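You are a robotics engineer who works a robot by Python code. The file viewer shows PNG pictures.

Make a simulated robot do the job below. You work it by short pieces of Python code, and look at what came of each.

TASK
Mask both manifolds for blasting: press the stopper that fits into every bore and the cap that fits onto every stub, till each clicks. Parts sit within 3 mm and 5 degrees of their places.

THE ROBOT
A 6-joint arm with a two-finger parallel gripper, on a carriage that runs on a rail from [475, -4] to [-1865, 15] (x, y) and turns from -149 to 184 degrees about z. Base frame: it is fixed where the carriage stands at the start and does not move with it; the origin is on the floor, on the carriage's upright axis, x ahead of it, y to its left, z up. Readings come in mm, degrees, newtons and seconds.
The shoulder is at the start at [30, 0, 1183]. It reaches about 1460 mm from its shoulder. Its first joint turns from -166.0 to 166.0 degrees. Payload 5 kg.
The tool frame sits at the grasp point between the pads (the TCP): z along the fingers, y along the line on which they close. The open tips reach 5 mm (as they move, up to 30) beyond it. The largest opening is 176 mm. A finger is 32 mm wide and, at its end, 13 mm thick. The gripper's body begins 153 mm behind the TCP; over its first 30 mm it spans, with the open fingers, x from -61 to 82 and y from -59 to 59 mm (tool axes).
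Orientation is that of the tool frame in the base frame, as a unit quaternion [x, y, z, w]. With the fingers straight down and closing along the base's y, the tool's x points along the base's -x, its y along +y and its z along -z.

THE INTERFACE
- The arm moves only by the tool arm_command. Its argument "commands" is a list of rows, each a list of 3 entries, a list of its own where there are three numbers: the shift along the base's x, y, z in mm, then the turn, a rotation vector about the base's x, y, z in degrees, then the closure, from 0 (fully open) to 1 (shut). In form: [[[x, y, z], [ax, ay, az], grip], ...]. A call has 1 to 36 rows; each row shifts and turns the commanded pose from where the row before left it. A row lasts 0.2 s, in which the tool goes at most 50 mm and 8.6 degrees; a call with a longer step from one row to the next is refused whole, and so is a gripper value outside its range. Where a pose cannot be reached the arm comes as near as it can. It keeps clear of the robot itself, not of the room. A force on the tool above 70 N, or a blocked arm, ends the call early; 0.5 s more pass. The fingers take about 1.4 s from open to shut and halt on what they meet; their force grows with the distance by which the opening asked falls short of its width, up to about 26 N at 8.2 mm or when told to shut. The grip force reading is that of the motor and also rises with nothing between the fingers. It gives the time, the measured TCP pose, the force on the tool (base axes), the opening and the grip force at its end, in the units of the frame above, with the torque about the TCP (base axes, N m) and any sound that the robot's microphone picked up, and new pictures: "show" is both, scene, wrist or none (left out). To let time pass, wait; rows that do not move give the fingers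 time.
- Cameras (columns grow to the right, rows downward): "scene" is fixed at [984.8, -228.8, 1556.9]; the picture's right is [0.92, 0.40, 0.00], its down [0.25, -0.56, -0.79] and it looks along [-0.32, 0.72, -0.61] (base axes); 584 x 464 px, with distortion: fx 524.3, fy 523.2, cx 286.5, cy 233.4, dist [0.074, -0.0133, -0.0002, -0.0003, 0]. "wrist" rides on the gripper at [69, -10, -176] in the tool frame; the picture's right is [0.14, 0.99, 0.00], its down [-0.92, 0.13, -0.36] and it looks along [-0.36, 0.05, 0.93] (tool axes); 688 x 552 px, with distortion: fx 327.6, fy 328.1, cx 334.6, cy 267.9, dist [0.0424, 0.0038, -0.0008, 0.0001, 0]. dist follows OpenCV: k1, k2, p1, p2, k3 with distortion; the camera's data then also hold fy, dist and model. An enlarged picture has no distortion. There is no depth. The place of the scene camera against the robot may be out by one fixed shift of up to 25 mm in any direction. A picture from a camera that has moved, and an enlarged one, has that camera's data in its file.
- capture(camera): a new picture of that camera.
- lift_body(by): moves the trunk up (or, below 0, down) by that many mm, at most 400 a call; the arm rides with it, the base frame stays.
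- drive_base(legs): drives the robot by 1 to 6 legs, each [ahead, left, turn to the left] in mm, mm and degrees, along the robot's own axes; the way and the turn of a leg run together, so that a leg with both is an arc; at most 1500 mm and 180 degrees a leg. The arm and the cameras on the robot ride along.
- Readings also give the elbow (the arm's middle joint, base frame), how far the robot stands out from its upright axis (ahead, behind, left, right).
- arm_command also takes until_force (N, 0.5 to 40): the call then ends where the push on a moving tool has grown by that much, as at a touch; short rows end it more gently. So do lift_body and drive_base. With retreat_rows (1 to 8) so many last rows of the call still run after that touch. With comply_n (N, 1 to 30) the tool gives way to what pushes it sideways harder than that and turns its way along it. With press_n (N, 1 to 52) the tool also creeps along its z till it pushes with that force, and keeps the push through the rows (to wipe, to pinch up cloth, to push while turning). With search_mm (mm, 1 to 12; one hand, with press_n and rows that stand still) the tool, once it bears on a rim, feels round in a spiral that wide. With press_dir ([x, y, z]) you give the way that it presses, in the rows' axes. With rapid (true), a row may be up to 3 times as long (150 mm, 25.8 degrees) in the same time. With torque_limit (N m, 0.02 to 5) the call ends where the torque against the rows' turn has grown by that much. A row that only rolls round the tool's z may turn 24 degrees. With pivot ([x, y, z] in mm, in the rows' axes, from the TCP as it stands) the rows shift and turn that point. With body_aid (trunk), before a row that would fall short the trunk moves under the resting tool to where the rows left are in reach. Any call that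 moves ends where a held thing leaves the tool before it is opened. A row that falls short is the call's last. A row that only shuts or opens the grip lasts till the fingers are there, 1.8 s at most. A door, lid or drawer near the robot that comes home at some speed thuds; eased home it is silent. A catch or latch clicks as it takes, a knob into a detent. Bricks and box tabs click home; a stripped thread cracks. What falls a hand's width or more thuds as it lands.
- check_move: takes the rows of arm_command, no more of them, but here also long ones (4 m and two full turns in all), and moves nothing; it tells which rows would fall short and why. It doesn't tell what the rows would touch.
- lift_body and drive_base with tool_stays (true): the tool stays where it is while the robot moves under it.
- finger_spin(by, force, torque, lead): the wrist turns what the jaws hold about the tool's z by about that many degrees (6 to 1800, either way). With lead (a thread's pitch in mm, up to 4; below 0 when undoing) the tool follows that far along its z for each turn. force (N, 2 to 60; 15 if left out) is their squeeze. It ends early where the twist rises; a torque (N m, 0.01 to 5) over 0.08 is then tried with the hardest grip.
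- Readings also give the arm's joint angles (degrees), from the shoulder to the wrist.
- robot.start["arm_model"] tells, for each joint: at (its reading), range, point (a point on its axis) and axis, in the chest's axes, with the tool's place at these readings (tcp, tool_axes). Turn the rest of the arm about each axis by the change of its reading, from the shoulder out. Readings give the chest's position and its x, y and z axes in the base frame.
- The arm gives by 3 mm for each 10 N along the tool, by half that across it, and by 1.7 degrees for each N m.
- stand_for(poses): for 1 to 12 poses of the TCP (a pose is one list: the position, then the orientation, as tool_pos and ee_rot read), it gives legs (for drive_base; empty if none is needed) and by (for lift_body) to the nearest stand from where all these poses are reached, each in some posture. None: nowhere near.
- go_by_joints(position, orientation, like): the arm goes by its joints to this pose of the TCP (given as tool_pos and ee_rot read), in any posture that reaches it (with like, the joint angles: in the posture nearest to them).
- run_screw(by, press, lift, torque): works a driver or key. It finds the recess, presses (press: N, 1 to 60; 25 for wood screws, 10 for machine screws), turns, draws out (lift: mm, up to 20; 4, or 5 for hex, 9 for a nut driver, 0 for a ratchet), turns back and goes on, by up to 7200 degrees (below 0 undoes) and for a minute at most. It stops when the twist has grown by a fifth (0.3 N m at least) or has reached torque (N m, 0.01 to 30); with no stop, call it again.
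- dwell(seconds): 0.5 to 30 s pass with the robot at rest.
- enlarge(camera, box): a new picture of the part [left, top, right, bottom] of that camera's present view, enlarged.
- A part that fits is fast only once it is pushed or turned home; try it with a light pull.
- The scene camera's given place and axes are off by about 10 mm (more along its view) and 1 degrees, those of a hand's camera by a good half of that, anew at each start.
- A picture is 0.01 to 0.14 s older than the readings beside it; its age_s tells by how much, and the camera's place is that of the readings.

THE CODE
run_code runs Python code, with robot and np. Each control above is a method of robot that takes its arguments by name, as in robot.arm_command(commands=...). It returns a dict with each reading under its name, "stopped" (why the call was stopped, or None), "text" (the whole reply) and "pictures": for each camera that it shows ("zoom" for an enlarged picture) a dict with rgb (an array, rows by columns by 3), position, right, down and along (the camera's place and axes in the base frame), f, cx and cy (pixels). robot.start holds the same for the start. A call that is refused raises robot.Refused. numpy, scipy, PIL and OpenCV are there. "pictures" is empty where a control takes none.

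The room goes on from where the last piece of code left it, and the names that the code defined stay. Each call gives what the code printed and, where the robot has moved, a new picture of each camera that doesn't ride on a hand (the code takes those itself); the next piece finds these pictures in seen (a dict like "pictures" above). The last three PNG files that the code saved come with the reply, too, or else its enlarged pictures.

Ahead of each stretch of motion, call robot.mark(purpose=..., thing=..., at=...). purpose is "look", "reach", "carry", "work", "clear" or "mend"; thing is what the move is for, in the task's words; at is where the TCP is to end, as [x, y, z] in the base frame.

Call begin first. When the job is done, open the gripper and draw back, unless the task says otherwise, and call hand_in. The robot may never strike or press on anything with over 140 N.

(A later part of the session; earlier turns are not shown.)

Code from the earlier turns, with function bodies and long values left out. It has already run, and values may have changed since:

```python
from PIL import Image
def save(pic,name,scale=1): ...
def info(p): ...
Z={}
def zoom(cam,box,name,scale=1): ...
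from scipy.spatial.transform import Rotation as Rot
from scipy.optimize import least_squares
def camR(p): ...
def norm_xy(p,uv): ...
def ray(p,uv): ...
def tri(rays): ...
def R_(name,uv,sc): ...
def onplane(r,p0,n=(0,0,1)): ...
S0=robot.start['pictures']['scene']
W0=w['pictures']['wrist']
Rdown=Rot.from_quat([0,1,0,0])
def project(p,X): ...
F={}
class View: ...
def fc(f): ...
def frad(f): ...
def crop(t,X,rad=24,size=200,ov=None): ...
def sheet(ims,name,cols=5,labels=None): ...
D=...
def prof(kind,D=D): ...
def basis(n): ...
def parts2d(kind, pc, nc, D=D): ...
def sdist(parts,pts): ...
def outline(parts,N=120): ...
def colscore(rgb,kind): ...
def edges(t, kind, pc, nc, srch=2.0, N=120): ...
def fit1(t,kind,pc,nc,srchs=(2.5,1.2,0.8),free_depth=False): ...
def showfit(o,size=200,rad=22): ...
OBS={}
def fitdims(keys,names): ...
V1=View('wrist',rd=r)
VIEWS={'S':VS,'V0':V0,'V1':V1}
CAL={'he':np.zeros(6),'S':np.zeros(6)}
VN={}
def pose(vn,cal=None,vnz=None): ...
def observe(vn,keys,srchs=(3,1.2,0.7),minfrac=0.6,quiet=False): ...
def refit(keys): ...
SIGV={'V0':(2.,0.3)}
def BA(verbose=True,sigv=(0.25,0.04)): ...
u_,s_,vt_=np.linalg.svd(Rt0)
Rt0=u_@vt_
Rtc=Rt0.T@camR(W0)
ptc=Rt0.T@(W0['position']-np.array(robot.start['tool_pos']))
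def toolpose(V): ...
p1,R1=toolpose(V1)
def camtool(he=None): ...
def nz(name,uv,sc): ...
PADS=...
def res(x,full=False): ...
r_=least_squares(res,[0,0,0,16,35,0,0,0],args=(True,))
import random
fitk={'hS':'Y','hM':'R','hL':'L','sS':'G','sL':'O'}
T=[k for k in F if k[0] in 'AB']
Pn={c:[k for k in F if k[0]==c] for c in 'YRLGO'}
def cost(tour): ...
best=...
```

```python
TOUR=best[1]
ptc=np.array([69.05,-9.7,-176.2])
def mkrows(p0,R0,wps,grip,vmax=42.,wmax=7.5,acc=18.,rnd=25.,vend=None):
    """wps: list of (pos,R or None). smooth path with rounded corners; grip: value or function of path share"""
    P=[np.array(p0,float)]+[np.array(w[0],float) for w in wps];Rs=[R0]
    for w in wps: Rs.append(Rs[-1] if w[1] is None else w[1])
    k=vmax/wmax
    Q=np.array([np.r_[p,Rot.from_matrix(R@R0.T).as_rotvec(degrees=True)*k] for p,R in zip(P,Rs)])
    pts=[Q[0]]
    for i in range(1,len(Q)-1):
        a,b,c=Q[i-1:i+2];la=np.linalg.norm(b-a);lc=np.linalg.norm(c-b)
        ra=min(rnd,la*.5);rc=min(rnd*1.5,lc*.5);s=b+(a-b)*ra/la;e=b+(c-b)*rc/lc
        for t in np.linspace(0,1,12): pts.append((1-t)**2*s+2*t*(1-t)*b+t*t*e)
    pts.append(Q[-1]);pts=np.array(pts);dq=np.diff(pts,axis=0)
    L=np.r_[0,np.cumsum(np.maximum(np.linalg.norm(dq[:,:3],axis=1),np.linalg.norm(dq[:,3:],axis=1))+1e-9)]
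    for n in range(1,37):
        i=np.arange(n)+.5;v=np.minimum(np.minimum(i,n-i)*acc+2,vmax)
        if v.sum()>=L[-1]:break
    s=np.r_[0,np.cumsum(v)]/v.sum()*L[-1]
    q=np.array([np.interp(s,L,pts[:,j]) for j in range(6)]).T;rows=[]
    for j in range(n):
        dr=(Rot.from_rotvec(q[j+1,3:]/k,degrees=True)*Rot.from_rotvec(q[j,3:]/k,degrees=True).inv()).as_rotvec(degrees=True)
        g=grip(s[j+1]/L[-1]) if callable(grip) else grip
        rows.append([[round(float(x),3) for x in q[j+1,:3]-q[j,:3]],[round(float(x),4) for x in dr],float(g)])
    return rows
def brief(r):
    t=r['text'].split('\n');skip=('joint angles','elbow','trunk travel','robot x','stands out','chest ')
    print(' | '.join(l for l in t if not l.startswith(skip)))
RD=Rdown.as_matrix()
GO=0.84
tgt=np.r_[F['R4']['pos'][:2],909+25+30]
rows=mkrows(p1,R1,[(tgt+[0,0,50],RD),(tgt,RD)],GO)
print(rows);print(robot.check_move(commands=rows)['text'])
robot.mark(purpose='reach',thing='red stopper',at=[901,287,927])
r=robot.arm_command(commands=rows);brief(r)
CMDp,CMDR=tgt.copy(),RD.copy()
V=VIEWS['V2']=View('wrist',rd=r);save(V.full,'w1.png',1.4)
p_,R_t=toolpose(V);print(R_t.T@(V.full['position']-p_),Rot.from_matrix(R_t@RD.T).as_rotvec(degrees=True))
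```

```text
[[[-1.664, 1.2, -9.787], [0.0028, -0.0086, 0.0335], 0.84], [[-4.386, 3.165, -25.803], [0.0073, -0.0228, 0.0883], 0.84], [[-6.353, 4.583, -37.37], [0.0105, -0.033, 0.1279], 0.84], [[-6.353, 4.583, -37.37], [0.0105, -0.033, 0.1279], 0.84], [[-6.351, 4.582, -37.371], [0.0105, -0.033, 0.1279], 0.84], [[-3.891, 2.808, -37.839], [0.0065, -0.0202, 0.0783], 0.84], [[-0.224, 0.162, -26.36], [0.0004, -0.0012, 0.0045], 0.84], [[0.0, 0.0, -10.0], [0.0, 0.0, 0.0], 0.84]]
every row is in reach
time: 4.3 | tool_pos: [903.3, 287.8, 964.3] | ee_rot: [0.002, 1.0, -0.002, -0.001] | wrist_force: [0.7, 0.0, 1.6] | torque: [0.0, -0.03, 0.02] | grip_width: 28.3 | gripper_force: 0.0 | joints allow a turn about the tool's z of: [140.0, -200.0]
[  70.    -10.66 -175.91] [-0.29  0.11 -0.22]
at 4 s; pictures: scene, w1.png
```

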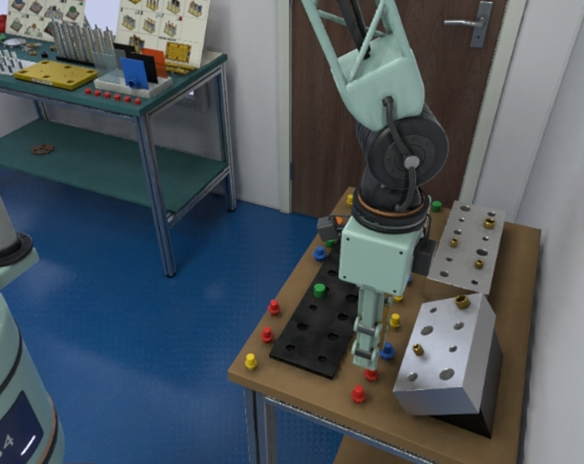

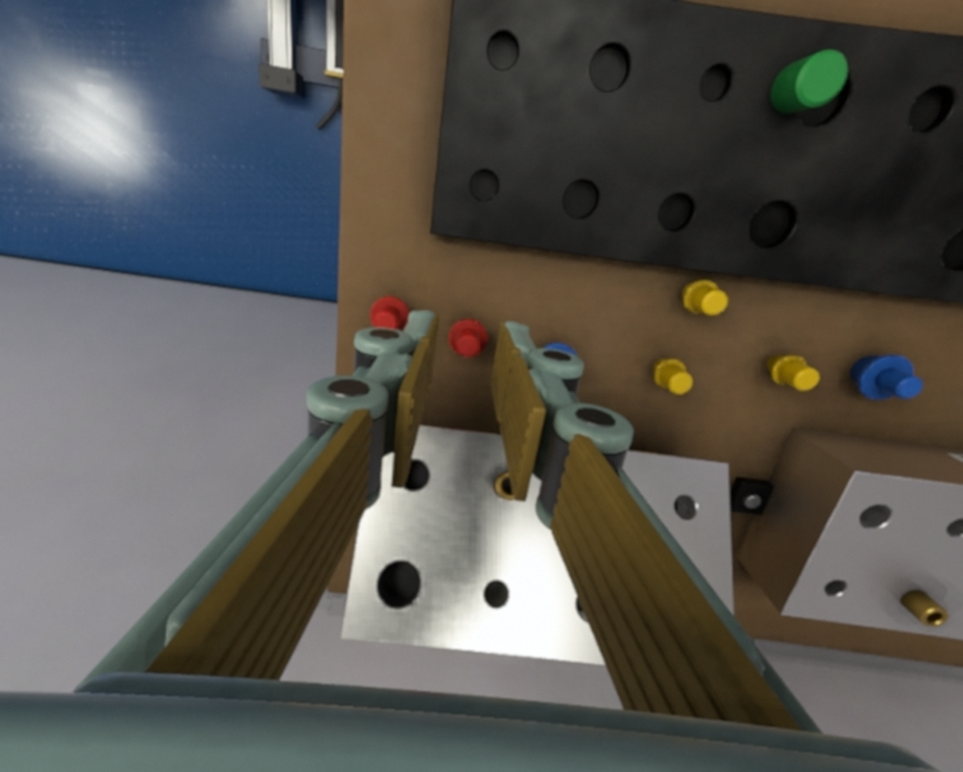

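```python
CAL['he'][:3]=[-0.7,0.2,-0.2]
g=observe('V2',['R4','Y2','Y3','Y4','L2','G1','A3','A4','A5','B0','B6','B7'],(6,2.5,1.0,0.7))
print(g)
BA()
zoom('wrist',[270,210,400,314],'pad2',1.5)
zoom('scene',[325,315,422,392],'padS2',1.7)
sheet([showfit(OBS['V2',k],170,20) for k in g],'c1.png',6,g)
print(info(V.full),info(Z['pad2']))
```

```text
miss Y2 None
['R4', 'Y3', 'Y4', 'L2', 'G1', 'A3', 'A4', 'A5', 'B0', 'B6', 'B7']
he [ 0.23 -0.07 -0.19 -0.55  0.24  0.18] sd [3.93 3.93 3.93 0.06 0.12 0.28]
S [ 14.03   2.34 -13.83   0.08  -0.38   0.07] sd [4.71 3.94 4.02 0.03 0.24 0.19]
V0 [-0.19 -1.88 -0.97 -0.06  0.03  0.01] rms 0.044 33
V1 [ 0.02 -0.4  -0.04 -0.01  0.01 -0.  ] rms 0.051 34
V2 [-0.02  0.45  0.05  0.02 -0.01  0.  ] rms 0.041 11
S rms 0.03963258703634248 nA [-0.5729, 0.0033, 0.8196] 34.953089643743745 worst [(('V1', 'A1'), [-0.0, 0.13]), (('S', 'R3'), [-0.12, 0.03]), (('V1', 'A5'), [-0.11, -0.11]), (('S', 'R4'), [-0.11, 0.02])]
pad2 (548, 688, 3) 1731.2 342.0 304.7
padS2 (462, 584, 3) 3164.3 -229.8 -490.8
{'position': array([ 833.6,  278.3, 1140.4]), 'right': array([-0.13,  0.99, -0.  ]), 'down': array([0.92, 0.13, 0.36]), 'along': array([ 0.36,  0.05, -0.93]), 'f': 327.6, 'cx': 334.6, 'cy': 267.9, 'fy': 328.1, 'dist': array([ 0.04,  0.  , -0.  ,  0.  ,  0.  ]), 'model': 'radial', 'age_s': 0.105} {'position': array([ 833.6,  278.3, 1140.4]), 'right': array([-0.13,  0.99, -0.  ]), 'down': array([0.92, 0.13, 0.36]), 'along': array([ 0.36,  0.05, -0.93]), 'f': 1731.2, 'cx': 342.0, 'cy': 304.7, 'age_s': 0.105}
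at 4 s; pictures: pad2.png, padS2.png, c1.png
```

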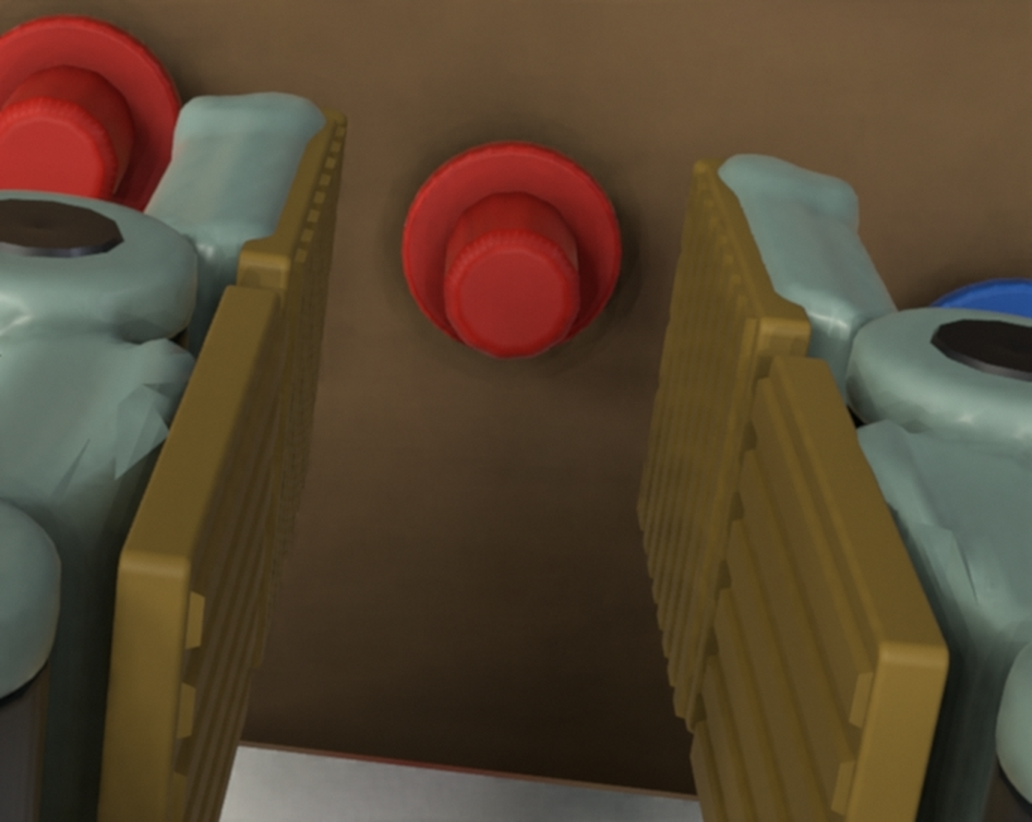

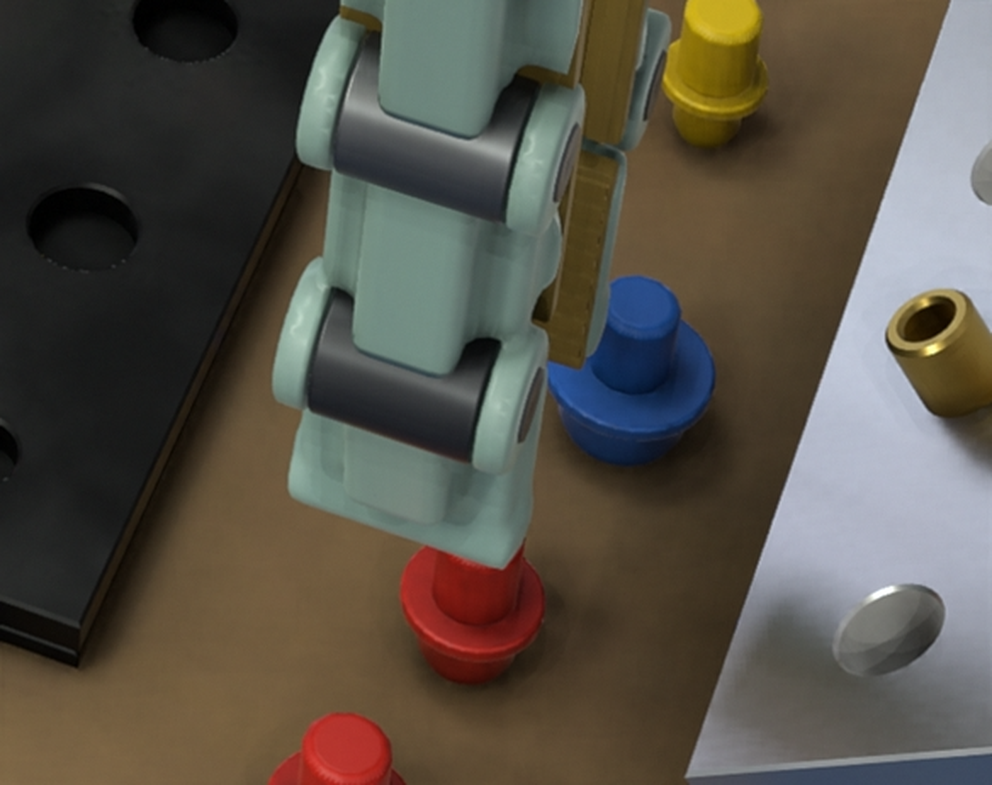

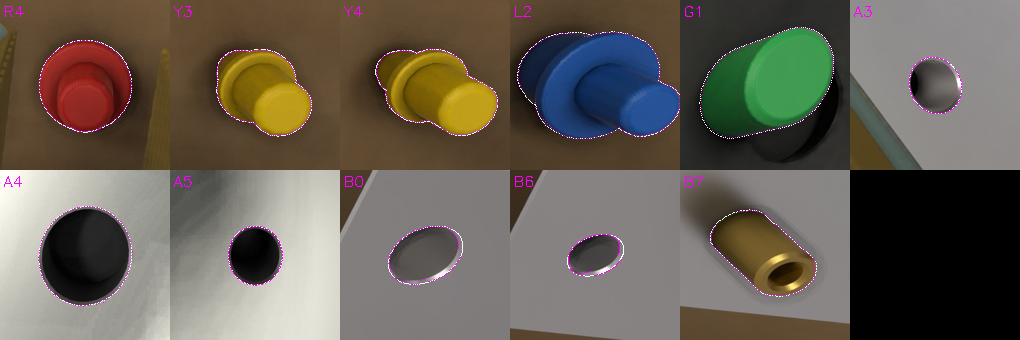

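```python
def rayv(vn,name,uv,sc):
    p,R=pose(vn);n=nz(name,uv,sc);d=R@np.array([n[0],n[1],1]);return p,d/np.linalg.norm(d)
def toolv(vn):
    p,R=pose(vn);pc,Rc=camtool();Rt=R@Rc.T;return p-Rt@pc,Rt
X,e=tri([rayv('V2','pad2',(638,511),1.5),rayv('S','padS2',(579,369),1.7)])
pt,Rt=toolv('V2');print(pt,Rot.from_matrix(Rt@RD.T).as_rotvec(degrees=True))
c=Rt.T@(X-pt);print(X,e,c)
for uv in [(347,113),(697,161),(638,511),(300,500)]:
    print(uv,Rt.T@(onplane(rayv('V2','pad2',uv,1.5),X,Rt[:,2])-pt))
for uv in [(290,252),(758,318),(688,728)]:
    print(uv,Rt.T@(onplane(rayv('V2','pad2',uv,1.5),X-42*Rt[:,2],Rt[:,2])-pt))
print('R4',F['R4']['pos'],Rt.T@(F['R4']['pos']-pt))
for k in F: print(k,F[k]['pos'],end='; ')
```

```text
[902.35 287.35 964.09] [-0.27  0.1  -0.22]
[918.42 301.66 933.89] [np.float64(0.03746194385032025), np.float64(0.03746194385040601)] [-16.07  14.52  30.1 ]
(347, 113) [ 15.45 -14.35  30.1 ]
(697, 161) [15.34 14.51 30.1 ]
(638, 511) [-16.11  14.54  30.1 ]
(300, 500) [-19.   -14.49  30.1 ]
(290, 252) [ 16.54 -16.03 -11.9 ]
(758, 318) [ 16.18  15.43 -11.9 ]
(688, 728) [-14.87  15.78 -11.9 ]
R4 [909.95 289.54 905.67] [-7.7  2.5 58.4]
A0 [971.69 269.73 939.02]; A1 [964.47 317.7  949.69]; A2 [972.07 365.78 938.89]; A3 [972.3  413.79 938.88]; A4 [1014.38  269.55  968.89]; A5 [1014.6   317.61  968.76]; A6 [1014.73  365.66  968.75]; A7 [1007.41  413.67  979.51]; B0 [971.77 524.39 926.74]; B1 [971.92 569.36 926.76]; B2 [971.92 614.24 939.7 ]; B3 [972.2  659.39 926.73]; B4 [972.41 704.4  926.69]; B5 [972.51 749.31 926.74]; B6 [1023.83  524.17  926.75]; B7 [1023.8   569.07  939.86]; B8 [1024.16  614.2   926.75]; B9 [1024.29  659.18  926.72]; B10 [1024.27  704.12  939.62]; B11 [1024.57  749.16  926.7 ]; Y1 [729.39 232.47 905.73]; Y2 [870.15 412.41 905.78]; Y3 [916.06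 408.99 905.79]; Y4 [905.08 474.69 905.73]; Y5 [729.07 731.38 905.73]; Y6 [897.12 683.06 905.74]; R1 [728.66 293.51 905.74]; R2 [712.8  355.75 905.76]; R3 [903.1  244.78 905.67]; R4 [909.95 289.54 905.67]; R5 [867.1  731.97 905.69]; L1 [919.81 342.36 905.76]; L2 [902.65 528.81 905.79]; L3 [872.17 603.   905.71]; L4 [732.5  528.45 905.76]; G1 [772.37 422.68 906.44]; G2 [735.85 578.23 895.7 ]; G3 [910.66 792.08 895.94]; O1 [726.12 643.1  895.79]; O2 [793.06 651.42 906.47];
at 4 s; pictures: none, as the robot has not moved
```

```python
for k in D: D[k]*=1.0085
def sync():
    for (vn,k),o in OBS.items():
        if k not in F or F[k].get('moved'): continue
        p,R=pose(vn);c=(F[k]['pos']-p)@R;o['pc']=o['pc']*c[2]/o['pc'][2];o['nc']=F[k]['n']@R
sync()
fitdims([k for k in OBS if k[1][0] in 'YRL'],['rs','hs','tf','H','ht','dr','rfY','rfR','rfL','rpY','rpR','rpL'])
fitdims([k for k in OBS if k[1][0] in 'GO'],['rG','rO','hc'])
fitdims([k for k in OBS if OBS[k]['kind'][0]=='s'],['rsS','rsL','hst'])
fitdims([k for k in OBS if OBS[k]['kind'][0]=='h'],['rhS','rhM','rhL'])
BA()
pt,Rt=toolv('V2')
TIP=30.1
tgt=F['R4']['pos']+[-0.3,0,-D['hs']+1.5+TIP];print(pt,tgt)
rows=mkrows(pt,Rt,[(tgt+[0,0,22],RD),(tgt,RD)],GO,vmax=16,acc=9,rnd=8)
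print(rows)
robot.mark(purpose='reach',thing='red stopper',at=[round(float(v)) for v in tgt])
r=robot.arm_command(commands=rows);brief(r)
V=VIEWS['V3']=View('wrist',rd=r)
g=observe('V3',['R4','Y2','Y3','Y4','L2','A4','A5','B0','B6'],(3,1.0,0.7));print(g)
BA()
pt,Rt=toolv('V3');print(pt,Rot.from_matrix(Rt@RD.T).as_rotvec(degrees=True),Rt.T@(F['R4']['pos']-pt))
save(V.full,'w1.png',1.2)
zoom('wrist',[270,210,400,314],'pad2',1.2)
zoom('scene',[325,335,422,412],'padS2',1.4)
```

```text
{'rs': 6.41, 'hs': 14.44, 'tf': 2.62, 'H': 28.65, 'ht': 2.78, 'dr': 1.17, 'rfY': 8.98, 'rfR': 10.98, 'rfL': 13.43, 'rpY': 5.53, 'rpR': 7.58, 'rpL': 10.03} 0.046784767642738076
{'rG': 9.99, 'rO': 13.37, 'hc': 18.56} 0.06794496100001438
{'rsS': 6.85, 'rsL': 10.35, 'hst': 13.3} 0.0804172415100437
{'rhS': 6.51, 'rhM': 8.51, 'rhL': 11.02} 0.06922520010576418
he [ 0.18 -0.07 -0.23 -0.52  0.27  0.17] sd [3.93 3.93 3.93 0.06 0.12 0.29]
S [ 14.32   2.8  -13.31   0.12  -0.4    0.07] sd [4.73 3.94 4.02 0.03 0.24 0.19]
V0 [-0.33 -2.11 -1.03 -0.06  0.    0.02] rms 0.044 33
V1 [-0.01 -0.42 -0.02 -0.02 -0.   -0.  ] rms 0.037 34
V2 [ 0.01  0.47  0.03  0.03 -0.    0.  ] rms 0.029 11
S rms 0.03359167466999117 nA [-0.5727, 0.0032, 0.8198] 34.93737131068352 worst [(('V1', 'A1'), [0.02, 0.12]), (('V0', 'A1'), [-0.07, -0.1]), (('V0', 'R3'), [0.02, 0.1]), (('S', 'B10'), [0.01, -0.09])]
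[902.36 287.4  964.06] [909.51 289.65 922.9 ]
[[[2.174, 0.684, -5.827], [0.0798, -0.0335, 0.0674], 0.84], [[4.267, 1.343, -14.19], [0.1567, -0.0658, 0.1323], 0.84], [[0.705, 0.222, -14.883], [0.0259, -0.0109, 0.0219], 0.84], [[0.0, 0.0, -6.257], [0.0, 0.0, 0.0], 0.84]]
time: 5.5 | tool_pos: [909.9, 290.0, 923.2] | ee_rot: [-0.001, 1.0, 0.003, 0.002] | wrist_force: [-0.2, -0.2, -0.9] | torque: [0.02, 0.01, 0.04] | grip_width: 28.3 | gripper_force: 0.1 | joints allow a turn about the tool's z of: [140.0, -200.0]
['R4', 'Y2', 'Y3', 'Y4', 'A4', 'A5', 'B0', 'B6']
he [ 0.7  -0.26 -1.31 -0.55  0.22  0.25] sd [3.91 3.92 3.95 0.05 0.12 0.27]
S [ 13.05   1.45 -13.09   0.12  -0.29   0.12] sd [4.64 3.94 4.03 0.03 0.23 0.18]
V0 [ 0.   -1.35 -1.11 -0.03  0.02  0.  ] rms 0.044 33
V1 [ 0.07 -0.19 -0.   -0.   -0.   -0.02] rms 0.037 34
V2 [ 0.24  0.84  0.05  0.04 -0.01 -0.02] rms 0.028 11
V3 [-0.33 -0.34 -0.03 -0.04  0.01  0.05] rms 0.04 8
S rms 0.034190168757153666 nA [-0.5729, 0.0041, 0.8196] 34.95632235909173 worst [(('V1', 'A1'), [0.02, 0.12]), (('V0', 'A1'), [-0.07, -0.1]), (('V3', 'B6'), [0.1, -0.01]), (('S', 'B10'), [0.01, -0.09])]
[909.38 288.69 922.14] [ 0.23 -0.19  0.11] [-0.16  1.59 15.37]
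pad2 (548, 688, 3) 1731.2 342.0 304.7
padS2 (462, 584, 3) 3170.9 -230.4 -611.3
at 6 s; pictures: scene, w1.png, pad2.png, padS2.png
```

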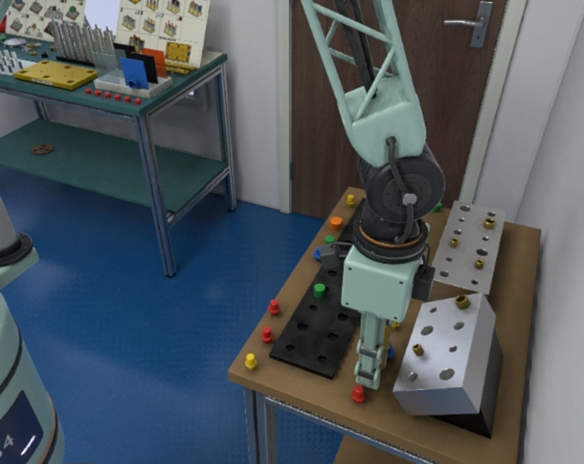

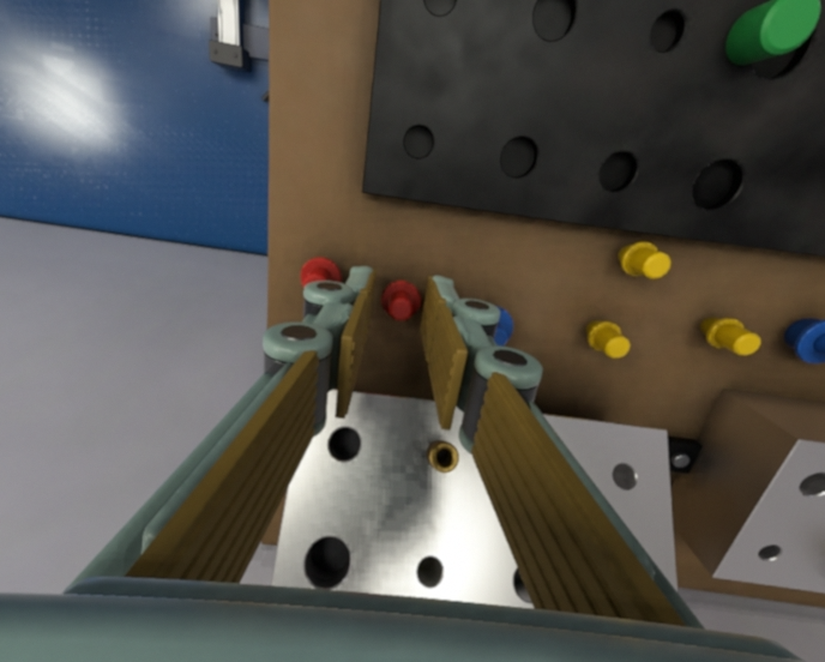

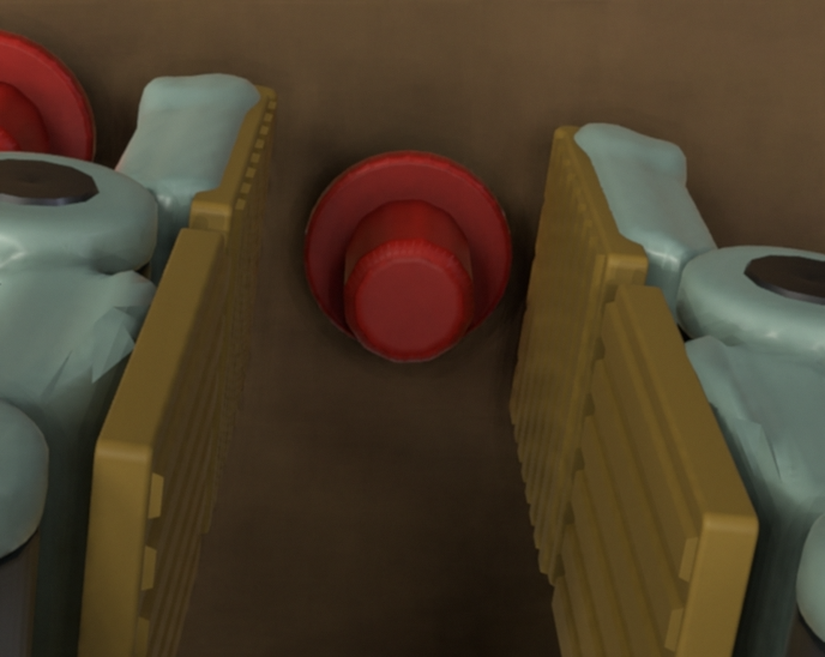

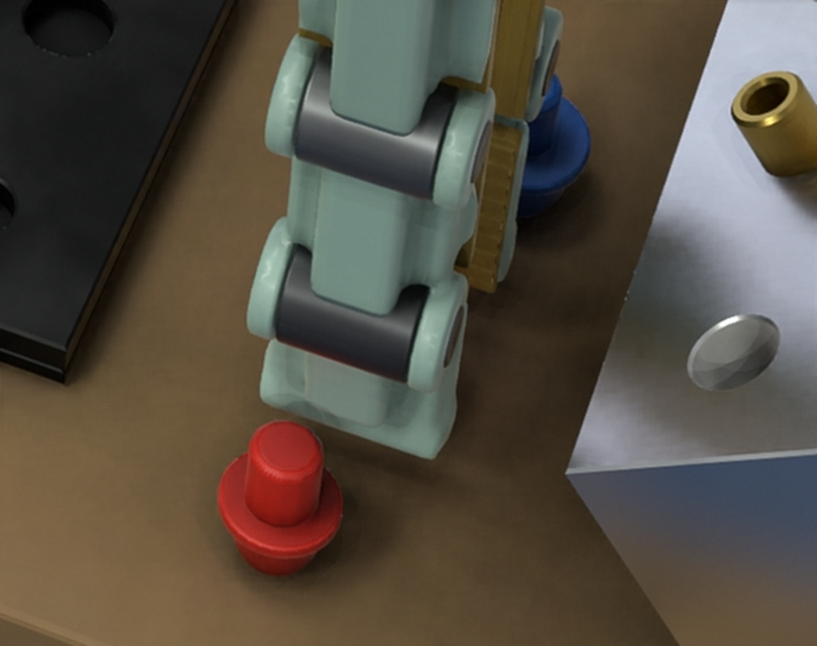

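```python
import inspect
HE0=np.array([0.2,-0.07,-0.2]);HESIG=0.05
def BA(verbose=True,sigv=(0.5,0.08),last=4):
    keys=[k for k in OBS if k[1] in F];fk=list(F);vs=[v for v in VIEWS if VIEWS[v].cam=='wrist' and any(k[0]==v for k in keys)]
    x0=np.r_[CAL['he'],CAL['S'],np.concatenate([VN.get(v,np.zeros(6)) for v in vs]),np.concatenate([F[k]['pos'] for k in fk])]
    iv={v:12+6*i for i,v in enumerate(vs)};o0=12+6*len(vs);fi={k:i for i,k in enumerate(fk)}
    meas=np.array([OBS[k]['pc'][:2]/OBS[k]['pc'][2] for k in keys]);idx=np.array([fi[k[1]] for k in keys])
    byv={v:np.array([i for i,k in enumerate(keys) if k[0]==v]) for v in set(k[0] for k in keys)}
    sg=np.array([0.1 if OBS[k]['kind'][0]=='s' else 0.06 for k in keys])
    st=[fi[k] for k in fk if k[0] in 'YRL'];ct=[fi[k] for k in('G2','G3','O1')];cy=[fi[k] for k in('G1','O2')]
    hb=[fi[k] for k in fk if k[0]=='B' and F[k]['kind'][0]=='h'];sb=[fi[k] for k in fk if k[0]=='B' and F[k]['kind'][0]=='s']
    def res(x):
        cal={'he':x[:6],'S':x[6:12]};vn={v:x[iv[v]:iv[v]+6] for v in vs};X=x[o0:].reshape(-1,3);e=np.zeros((len(keys),2))
        for v,ii in byv.items():
            p,R=pose(v,cal,vn);c=(X[idx[ii]]-p)@R;e[ii]=(c[:,:2]/c[:,2:]-meas[ii])*c[:,2:]
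        zt=X[st,2].mean();e=e/sg[:,None];e=e/(1+(e/3)**2)**.25
        out=[e.ravel(),(x[:3]-HE0)/HESIG,x[3:6]/0.6,x[6:9]/20,x[9:12]/1.]
        for v in vs:
            a,b=SIGV.get(v,sigv);out+=[vn[v][:3]/a,vn[v][3:]/b]
        out+=[(X[st,2]-zt)/0.1,(X[ct,2]-(zt-D['H']+D['hc']))/0.3,(X[cy,2]-X[cy,2].mean())/.2,(X[hb,2]-X[hb,2].mean())/0.07,(X[sb,2]-X[hb,2].mean()-D['hst'])/0.3]
        return np.concatenate(out)
    r=least_squares(res,x0,method='lm',max_nfev=8*len(x0));x=r.x
    CAL['he']=x[:6];CAL['S']=x[6:12]
    for v in vs: VN[v]=x[iv[v]:iv[v]+6]
    for k in fk: F[k]['pos']=x[o0:].reshape(-1,3)[fi[k]].copy()
    ha=np.array([F[k]['pos'] for k in fk if k[0]=='A' and F[k]['kind'][0]=='h']);n=np.linalg.svd(ha-ha.mean(0))[2][2];n*=np.sign(n[2])
    for k in fk:
        if k[0]=='A': F[k]['n']=n
    e=r.fun[:2*len(keys)].reshape(-1,2)*sg[:,None]
    if verbose:
        print('he',x[:6],'S',x[6:12])
        for v in vs[-last:]: print(v,VN[v],'rms',np.sqrt((e[byv[v]]**2).mean()).round(3),len(byv[v]))
        print('nA',np.round(n,4).tolist(),'worst',[(keys[i],e[i].round(2).tolist()) for i in np.argsort(-np.abs(e).max(1))[:3]])
BA()
pt,Rt=toolv('V3');print(pt,Rot.from_matrix(Rt@RD.T).as_rotvec(degrees=True),Rt.T@(F['R4']['pos']-pt))
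robot.mark(purpose='reach',thing='red stopper',at=[910,290,923])
r=robot.arm_command(commands=[[[0,0.8,0],[0,0,0],0.88],[[0,0,0],[0,0,0],1.0]]);brief(r)
F['R4']['moved']=True
V=VIEWS['V4']=View('wrist',rd=r)
zoom('wrist',[275,215,390,307],'pad2',1.5)
g=observe('V4',['Y2','Y3','Y4','L1','R3','A4','A5','B0','B6'],(3,1.0,0.7));print(g)
BA()
pt,Rt=toolv('V4');print(pt,Rot.from_matrix(Rt@RD.T).as_rotvec(degrees=True),Rt.T@(F['R4']['pos']-pt))
```

```text
he [ 0.2  -0.07 -0.2  -0.54  0.19  0.35] S [ 12.44   2.68 -13.02   0.13  -0.21   0.19]
V0 [-0.02 -0.89 -0.98 -0.03  0.02  0.  ] rms 0.042 33
V1 [ 0.16 -0.37 -0.01  0.01  0.01 -0.03] rms 0.036 34
V2 [ 0.24  0.86  0.09  0.04 -0.01 -0.03] rms 0.023 11
V3 [-0.41 -0.42 -0.03 -0.04 -0.01  0.05] rms 0.034 8
nA [-0.5729, 0.0052, 0.8196] worst [(('V1', 'A1'), [0.03, 0.12]), (('V0', 'A1'), [-0.07, -0.1]), (('V0', 'R3'), [0.01, 0.1])]
[909.36 288.61 922.17] [ 0.22 -0.21  0.12] [-0.79  1.1  16.38]
time: 6.5 | tool_pos: [910.4, 290.2, 923.3] | ee_rot: [-0.001, 1.0, 0.003, 0.002] | wrist_force: [-0.4, -0.6, 1.2] | torque: [0.02, 0.0, -0.03] | grip_width: 12.8 | gripper_force: 25.2 | joints allow a turn about the tool's z of: [140.0, -200.0]
pad2 (548, 688, 3) 1954.5 356.4 314.7
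miss L1 (0.56, np.float64(0.03))
['Y2', 'Y3', 'Y4', 'R3', 'A4', 'A5', 'B0', 'B6']
he [ 0.2  -0.07 -0.2  -0.55  0.18  0.36] S [ 12.43   2.65 -13.07   0.13  -0.19   0.2 ]
V1 [ 0.29 -0.27  0.    0.02  0.02 -0.04] rms 0.036 34
V2 [ 0.39  0.98  0.07  0.05  0.   -0.05] rms 0.023 11
V3 [-0.25 -0.3  -0.05 -0.04 -0.    0.04] rms 0.03 8
V4 [-0.44 -0.36  0.04 -0.02 -0.03  0.04] rms 0.017 8
nA [-0.573, 0.0054, 0.8195] worst [(('V1', 'A1'), [0.03, 0.12]), (('V0', 'R3'), [0.02, 0.1]), (('V0', 'A1'), [-0.07, -0.1])]
[909.23 289.31 922.48] [ 0.28 -0.24  0.1 ] [-1.1   0.47 16.75]
at 7 s; pictures: scene, pad2.png
```

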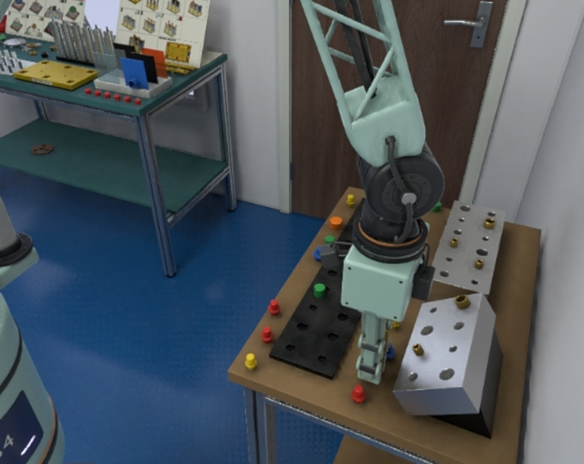

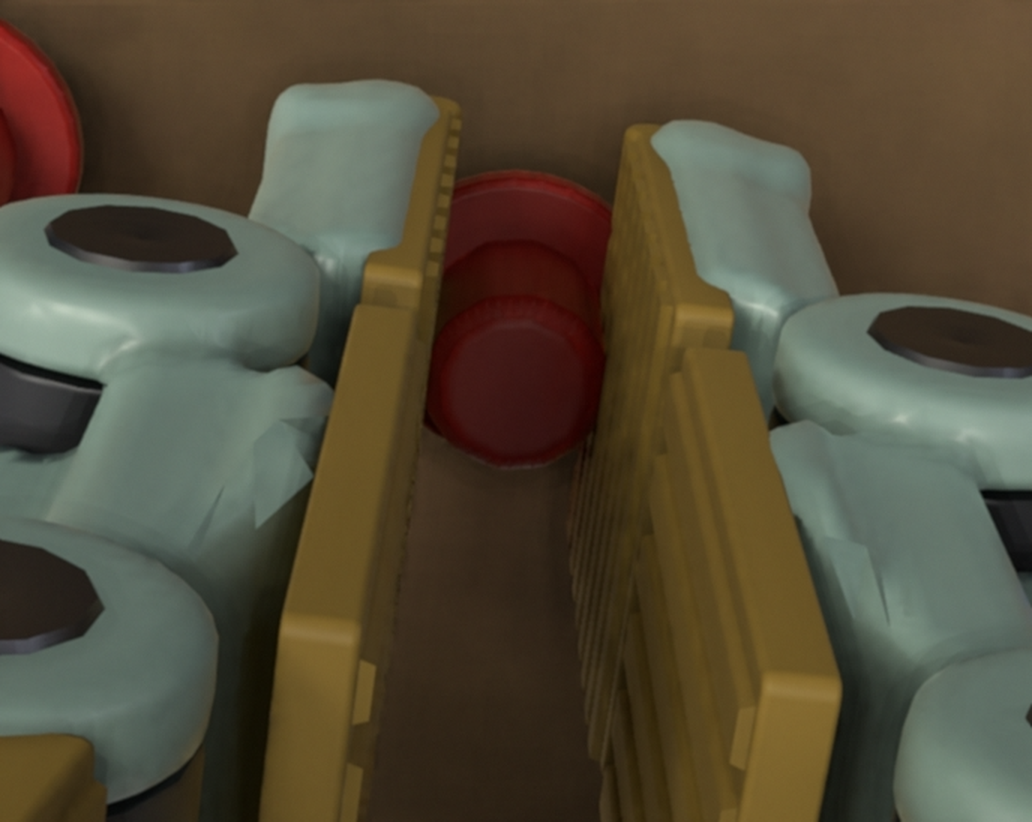

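```python
def fitheld(vn,kind,z,gap,x0=(0,0,0),show=None,freez=False):
    """piece pose in the tool frame from the wrist picture: top centre (x,y,z), axis"""
    V=VIEWS[vn];pc,Rc=camtool();Rn=camR(V.full)
    t=V.tile(V.full['position']+Rn@((np.array([0,0,z+10])-pc)@Rc),20)
    def mk(x):
        n=Rot.from_rotvec([0,np.radians(x[2]),0]).apply([0,0,-1.]);P=np.array([x[0],x[1],z+(x[3] if freez else 0)])
        return P,n,(P-pc)@Rc,n@Rc
    x=np.array(list(x0)+([0] if freez else []),float)
    for sr in (2.5,1.2,0.7):
        P,n,c,nc=mk(x);pts,n0=edges(t,kind,c,nc,sr,N=240)
        if len(pts)<10: return None
        d=np.c_[pts,np.ones(len(pts))]@Rc.T
        ya=pc[1]+d[:,1]*(31-pc[2])/d[:,2];yb=pc[1]+d[:,1]*(-60-pc[2])/d[:,2];yt=pc[1]+d[:,1]*(z-pc[2])/d[:,2]
        pts=pts[(ya<gap/2-1.0)&(ya>-gap/2+1.0)&(yb>-gap/2-2.2)&(yt>-gap/2+1)]
        if len(pts)<10: return None
        r=least_squares(lambda x:np.r_[sdist(parts2d(kind,*mk(x)[2:]),pts)*c[2],x[2]*0.01,x[1]*.05],x,loss='soft_l1',f_scale=0.08);x=r.x
    P,n,c,nc=mk(x);o=dict(t=t,pc=c,nc=nc,pts=pts,kind=kind)
    if show: Image.fromarray(showfit(o,500,22)).save(show)
    return dict(P=P,n=n,tilt=x[2],N=len(pts),med=np.median(abs(r.fun)),o=o)
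h=fitheld('V4','R',16.7,12.8,(-1,0,0),'c1.png');print({k:v for k,v in h.items() if k!='o'})
# clearance model
STATE={k:'table' for k in F if k[0] not in 'AB'}
def sd_box(X,c,R,half):
    q=np.abs((X-c)@R)-half;return np.linalg.norm(np.maximum(q,0),axis=1)+np.minimum(q.max(1),0)
def sd_cyl(X,top,n,r,h):
    d=X-top;a=-(d@n);rad=np.linalg.norm(d+np.outer(a,n),axis=1);q=np.c_[rad-r,np.abs(a-h/2)-h/2]
    return np.linalg.norm(np.maximum(q,0),axis=1)+np.minimum(q.max(1),0)
def obstacles(X,skip=()):
    out={};zt=F['Y1']['pos'][2]-D['H']
    out['table']=X[:,2]-zt;out['wall']=1125-X[:,0]
    out['tray']=sd_box(X,np.array([801,520,zt+5.]),np.eye(3),np.array([56,258,5.6]))
    for m,half in (('A',[52,97,26]),('B',[53,136,26])):
        ks=[k for k in F if k[0]==m];n=F[ks[0]]['n'];c=np.mean([F[k]['pos']-(D['hst']*n if F[k]['kind'][0]=='s' else 0) for k in ks],0)
        out[m]=sd_box(X,c-26*n,np.array(basis(n)).T,np.array(half))
    for k,f in F.items():
        if k in skip: continue
        if f['kind'][0]=='s': out[k]=sd_cyl(X,f['pos'],f['n'],D['r'+f['kind']],D['hst'])
        if k in STATE and STATE[k]!='held':
            if STATE[k]=='table': top,n=f['pos'],f['n']
            else: top,n=seat(k,STATE[k]),F[STATE[k]]['n']
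            if k[0] in 'GO': out[k]=sd_cyl(X,top,n,D['r'+k[0]],D['hc'])
            else: out[k]=np.minimum(sd_cyl(X,top,n,D['rs'],D['hs']),sd_cyl(X,top-n*D['hs'],n,D['rf'+k[0]],D['H']-D['hs']))
    return {k:v for k,v in out.items() if k not in skip}
CAPTOP=5.3
def seat(p,t):
    return F[t]['pos']+F[t]['n']*(CAPTOP if p[0] in 'GO' else D['hs']+D['tf'])
def toolpts(gap,held=None):
    P=[]
    for s in(-1,1):
        for x in np.linspace(-16,16,7):
            for y in (0,6,13):
                for z in (30,22,14,5): P.append((x,s*(gap/2+y),z))
        for x in(-21,0,21):
            for y in(4,28):
                for z in(-4,-25,-50,-70):P.append((x,s*(gap/2+y),z))
    for x in(-75,0,100):
        for y in(-62,0,62):
            for z in(-150,-200,-260):P.append((x,y,z))
    if held:
        kind,z=held
        for part in prof(kind):
            for s,r in part:
                for a in np.linspace(0,2*np.pi,10,endpoint=False):P.append((r*np.cos(a),r*np.sin(a),z+s))
    return np.array(P,float)
def clearance(rows,p0,R0,held=None,gap=None,skip=()):
    p=np.array(p0,float);R=R0.copy();out=[]
    for row in rows:
        best_=(1e9,'')
        g=gap if gap is not None else 176*(1-row[2]);TP=toolpts(g,held)
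        for j in range(4):
            p=p+np.array(row[0])/4;R=Rot.from_rotvec(np.array(row[1])/4,degrees=True).as_matrix()@R
            ob=obstacles(TP@R.T+p,skip);k=min(ob,key=lambda k:ob[k].min());best_=min(best_,(round(float(ob[k].min()),1),k))
        out.append(best_)
    return out
def Rfor(n):
    z=-n/np.linalg.norm(n);y=np.array([0,1.,0]);y=y-z*(y@z);y/=np.linalg.norm(y);return np.c_[np.cross(y,z),y,z]
def tipof(h,kind): return h['P']-h['n']*(D['hc'] if kind in 'GO' else D['H'])
def carryrows(pt,Rt,h,kind,t,hov=7,up=40,via=35,**kw):
    n=F[t]['n'];R=Rfor(n);tip=tipof(h,kind);tg=F[t]['pos']+n*hov-R@tip
    w1=pt+[0,0,up];w2=tg+n*via
    return mkrows(pt,Rt,[(w1,Rt),(w2,R),(tg,R)],1.0,**kw),tg,R
STATE['R4']='held'
for up,via in((40,30),(55,30),(70,35)):
    rows,tg,Rg=carryrows(pt,Rt,h,'R','A6',up=up,via=via)
    print(up,via,len(rows),clearance(rows,pt,Rt,('R',16.7),12.8))
print(tg)
```

```text
{'P': array([-1.04, -0.14, 16.7 ]), 'n': array([ 0.01,  0.  , -1.  ]), 'tilt': np.float64(-0.7195498809008545), 'N': 95, 'med': np.float64(0.042129439595738616)}
40 30 8 [(2.7, 'table'), (17.8, 'table'), (16.9, 'A1'), (9.8, 'A1'), (11.7, 'A1'), (28.7, 'A1'), (18.0, 'A'), (7.0, 'A')]
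55 30 9 [(2.4, 'table'), (16.3, 'table'), (25.4, 'A'), (16.8, 'A1'), (15.8, 'A1'), (19.8, 'A1'), (33.2, 'A'), (16.9, 'A'), (7.0, 'A')]
70 35 9 [(2.6, 'table'), (17.4, 'table'), (28.5, 'A'), (25.6, 'A1'), (25.1, 'A1'), (27.6, 'A1'), (39.7, 'A'), (17.6, 'A'), (7.0, 'A')]
[ 984.3   365.9  1010.88]
at 7 s; pictures: c1.png
```

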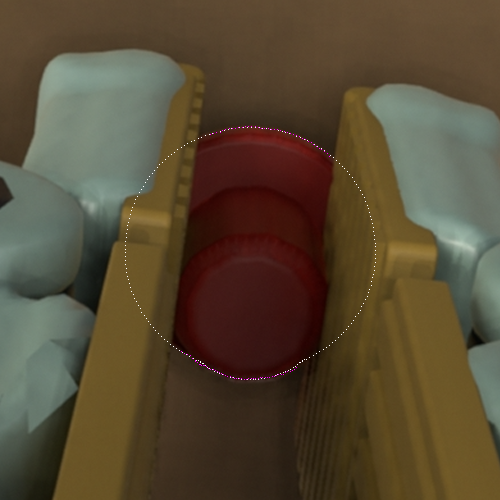

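```python
def here(vn): return toolv(vn)
rows,tg,Rg=carryrows(pt,Rt,h,'R','A6',up=62,via=30)
print(robot.check_move(commands=rows)['text'])
robot.mark(purpose='carry',thing='red stopper to its bore in the tilted manifold',at=[round(float(v)) for v in tg])
r=robot.arm_command(commands=rows);brief(r)
V=VIEWS['V5']=View('wrist',rd=r)
save(V.full,'w1.png',1.3)
g=observe('V5',['A0','A2','A3','A4','A5','A7','Y2','Y3','Y4','L1','R3','B0','B1','B6'],(4,1.5,0.7));print(g)
BA()
pt,Rt=toolv('V5');print(pt,tg,Rot.from_matrix(Rt@Rg.T).as_rotvec(degrees=True))
h=fitheld('V5','R',16.7,12.8,(-1,0,0),'c1.png');print({k:v for k,v in h.items() if k!='o'})
print('bore in tool',Rt.T@(F['A6']['pos']-pt),'tip',tipof(h,'R'))
zoom('scene',[410,270,507,347],'s1',1.4)
```

```text
every row is in reach
time: 9.3 | tool_pos: [984.6, 365.7, 1010.3] | ee_rot: [0.0, 0.954, -0.003, 0.299] | wrist_force: [0.0, 0.6, -0.1] | torque: [0.01, -0.04, -0.01] | grip_width: 12.8 | gripper_force: 26.2 | joints allow a turn about the tool's z of: [30.0, -320.0]
miss A7 (0.44, np.float64(0.03))
['A0', 'A2', 'A3', 'A4', 'A5', 'Y3', 'Y4', 'L1', 'B0', 'B1', 'B6']
he [ 0.2  -0.07 -0.21 -0.54  0.12  0.46] S [ 11.58   2.6  -12.21   0.13  -0.09   0.28]
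V2 [ 0.77  0.86  0.23  0.06 -0.02 -0.06] rms 0.023 11
V3 [ 0.12 -0.43  0.16 -0.02 -0.02  0.02] rms 0.031 8
V4 [-0.05 -0.49  0.26 -0.01 -0.05  0.02] rms 0.017 8
V5 [-1.47  0.49 -0.41 -0.08  0.08  0.02] rms 0.03 11
nA [-0.5728, 0.0065, 0.8197] worst [(('V1', 'A1'), [0.03, 0.12]), (('V0', 'A1'), [-0.07, -0.1]), (('V0', 'R3'), [0.02, 0.1])]
[ 984.    365.31 1009.04] [ 984.3   365.9  1010.88] [-0.14  0.38  0.11]
{'P': array([-0.73, -0.69, 16.7 ]), 'n': array([ 0.05,  0.  , -1.  ]), 'tilt': np.float64(-3.1135240730574107), 'N': 96, 'med': np.float64(0.13146100925783916)}
bore in tool [-3.58 -0.2  50.79] tip [-2.28 -0.69 45.31]
s1 (462, 584, 3) 3154.3 -732.3 -218.1
at 9 s; pictures: scene, w1.png, c1.png, s1.png
```

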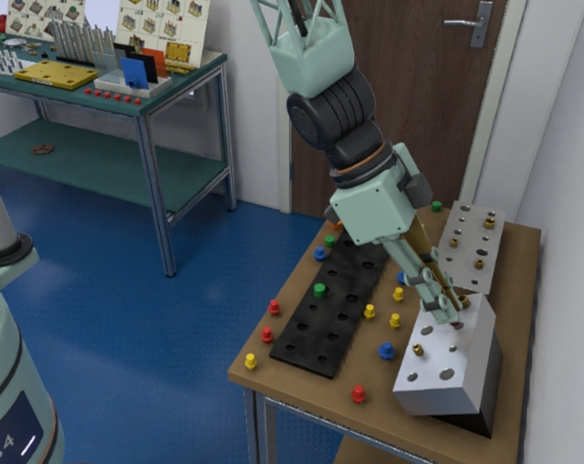

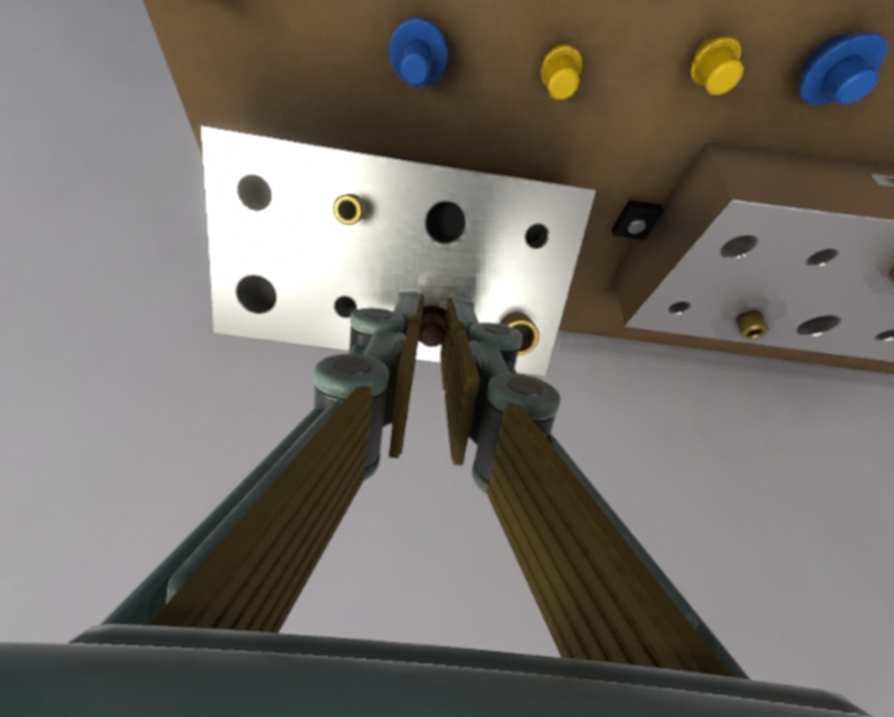

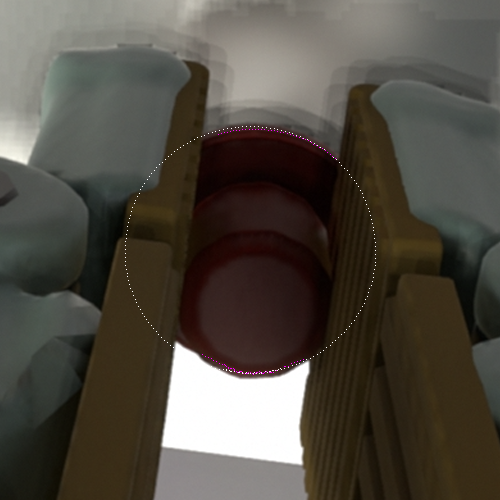

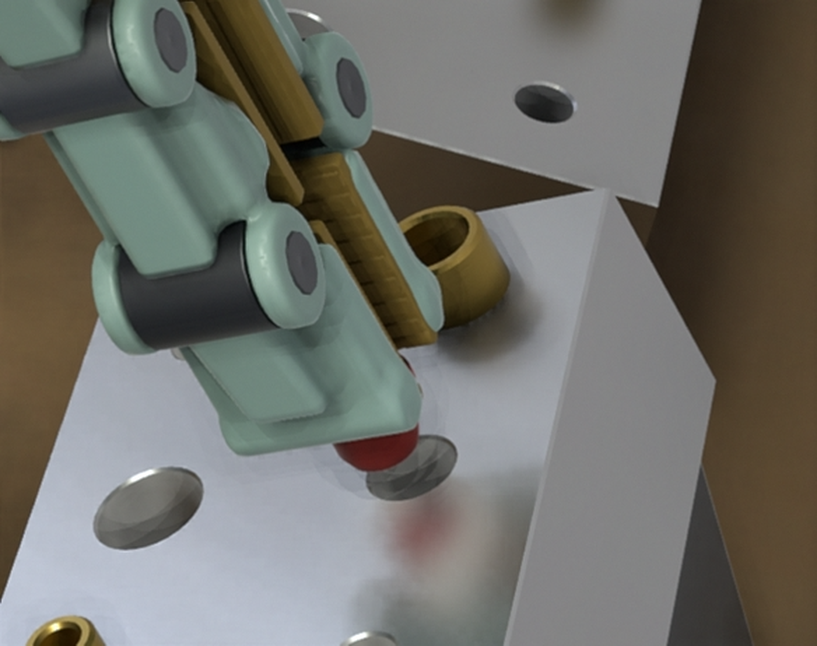

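```python
h=fitheld('V4','R',16.7,12.8,(-1,0,0));print({k:v for k,v in h.items() if k!='o'})
def scenecheck(vn,kind,h,show='c1.png'):
    pt,Rt=toolv(vn);p,R=pose('S');Vs=View('scene',full=S0);Rn=camR(S0)
    P=pt+Rt@h['P'];n=Rt@h['n'];c=(P-p)@R;nc=n@R;L=D['hc'] if kind in 'GO' else D['H']
    t=Vs.tile(S0['position']+Rn@(c-nc*L*.6),24)
    x=np.zeros(2)
    for sr in(2.5,1.2,0.7):
        cc=c+np.r_[x,0];pts,_=edges(t,kind,cc,nc,sr,N=240)
        if len(pts)<8: return None
        tipc=cc-nc*L;up=(cc[:2]/cc[2]-tipc[:2]/tipc[2]);up/=np.linalg.norm(up)
        pts=pts[((pts-tipc[:2]/tipc[2])@up)*c[2]<(0.5 if kind not in 'GO' else -2)]
        if len(pts)<8: return None
        r=least_squares(lambda x:sdist(parts2d(kind,c+np.r_[x,0],nc),pts)*c[2],x,loss='soft_l1',f_scale=.08);x=r.x
    if show: Image.fromarray(showfit(dict(t=t,pc=c+np.r_[x,0],nc=nc,pts=pts,kind=kind),500,24)).save(show)
    M=(Rt.T@R)[:,:2].T  # image-plane shift = M @ tool shift
    d=np.linalg.solve(M[:,[0,2]],x)
    return dict(dx=d[0],dz=d[1],N=len(pts),med=np.median(abs(r.fun)))
print(scenecheck('V5','R',h))
print('bore in tool',Rt.T@(F['A6']['pos']-pt),'tip',tipof(h,'R'))
```

```text
{'P': array([-1.03, -0.32, 16.7 ]), 'n': array([ 0.01,  0.  , -1.  ]), 'tilt': np.float64(-0.7110564988921704), 'N': 97, 'med': np.float64(0.04554406038915967)}
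{'dx': np.float64(0.4016142236190607), 'dz': np.float64(-0.45569208426162644), 'N': 69, 'med': np.float64(0.03299948427170912)}
bore in tool [-3.58 -0.2  50.79] tip [-1.39 -0.32 45.35]
at 9 s; pictures: c1.png
```

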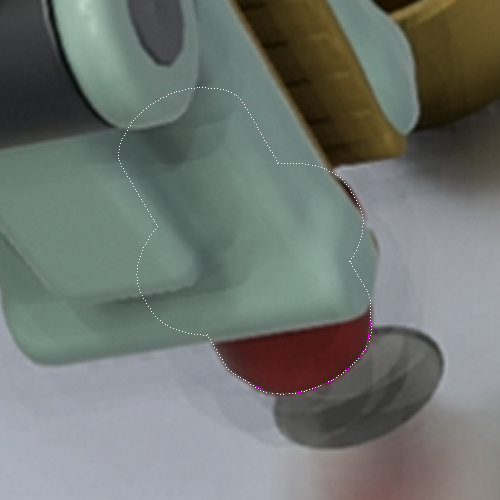

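```python
n=F['A6']['n'];Rg=Rfor(n)
def row(d,g=1.0,rot=(0,0,0)): return [[round(float(v),3) for v in d],[round(float(v),4) for v in rot],float(g)]
lat=Rt@np.array([-2.6,0.1,0])
rows=[row(lat-2.0*n),row(-3*n)]+[row(-2.0*n)]*8
robot.mark(purpose='work',thing='press the red stopper into its bore',at=[round(float(v)) for v in pt+lat-17.4*n])
r=robot.arm_command(commands=rows,until_force=10);brief(r)
def look(name,r,keys,sr=(3,1.0,0.7)):
    VIEWS[name]=View('wrist',rd=r);g=observe(name,keys,sr,quiet=True);return g
def localize(vn):
    keys=[k for k in OBS if k[0]==vn and k[1] in F]
    X=np.array([F[k[1]]['pos'] for k in keys]);meas=np.array([OBS[k]['pc'][:2]/OBS[k]['pc'][2] for k in keys])
    def res(x):
        p,R=pose(vn,None,{vn:x});c=(X-p)@R
        e=((c[:,:2]/c[:,2:]-meas)*c[:,2:]).ravel()/0.06;e=e/(1+(e/3)**2)**.25
        return np.r_[e,x[:3]/1.0,x[3:]/0.1]
    r=least_squares(res,np.zeros(6));VN[vn]=r.x
    return toolv(vn)+(np.sqrt(np.mean(r.fun[:-6]**2))*0.06,)
g=look('V6',r,['A0','A2','A3','A4','Y3','L1','B0'])
pt,Rt,e=localize('V6');print(g,pt,e,'bore in tool',Rt.T@(F['A6']['pos']-pt),'F',Rt.T@r['wrist_force'])
h2=fitheld('V6','R',16.7,12.8,(-1,0,0),'c1.png');print({k:v for k,v in h2.items() if k!='o'})
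zoom('scene',[410,280,507,357],'s1',1.4)
```

```text
time: 12.1 | tool_pos: [997.8, 365.2, 997.7] | ee_rot: [0.001, 0.954, -0.004, 0.299] | wrist_force: [-1.4, -2.8, -0.8] | torque: [0.25, -0.46, 0.18] | grip_width: 12.8 | gripper_force: 26.4 | joints allow a turn about the tool's z of: [20.0, -320.0] | heard: snap | stopped in row 10: the force on the tool changed by as much as was asked; the commanded pose now lies on the row's line, as far along as the tool got
['A0', 'A2', 'A3', 'A4', 'Y3', 'L1', 'B0'] [995.76 365.4  996.18] 0.033138846555437154 bore in tool [-1.11 -0.32 33.53] F [ 1.61 -2.8  -0.12]
{'P': array([-0.68, -0.7 , 16.7 ]), 'n': array([ 0.06,  0.  , -1.  ]), 'tilt': np.float64(-3.2743081702683594), 'N': 99, 'med': np.float64(0.11074250297629358)}
s1 (462, 584, 3) 3154.3 -732.0 -277.5
at 12 s; pictures: scene, c1.png, s1.png
```

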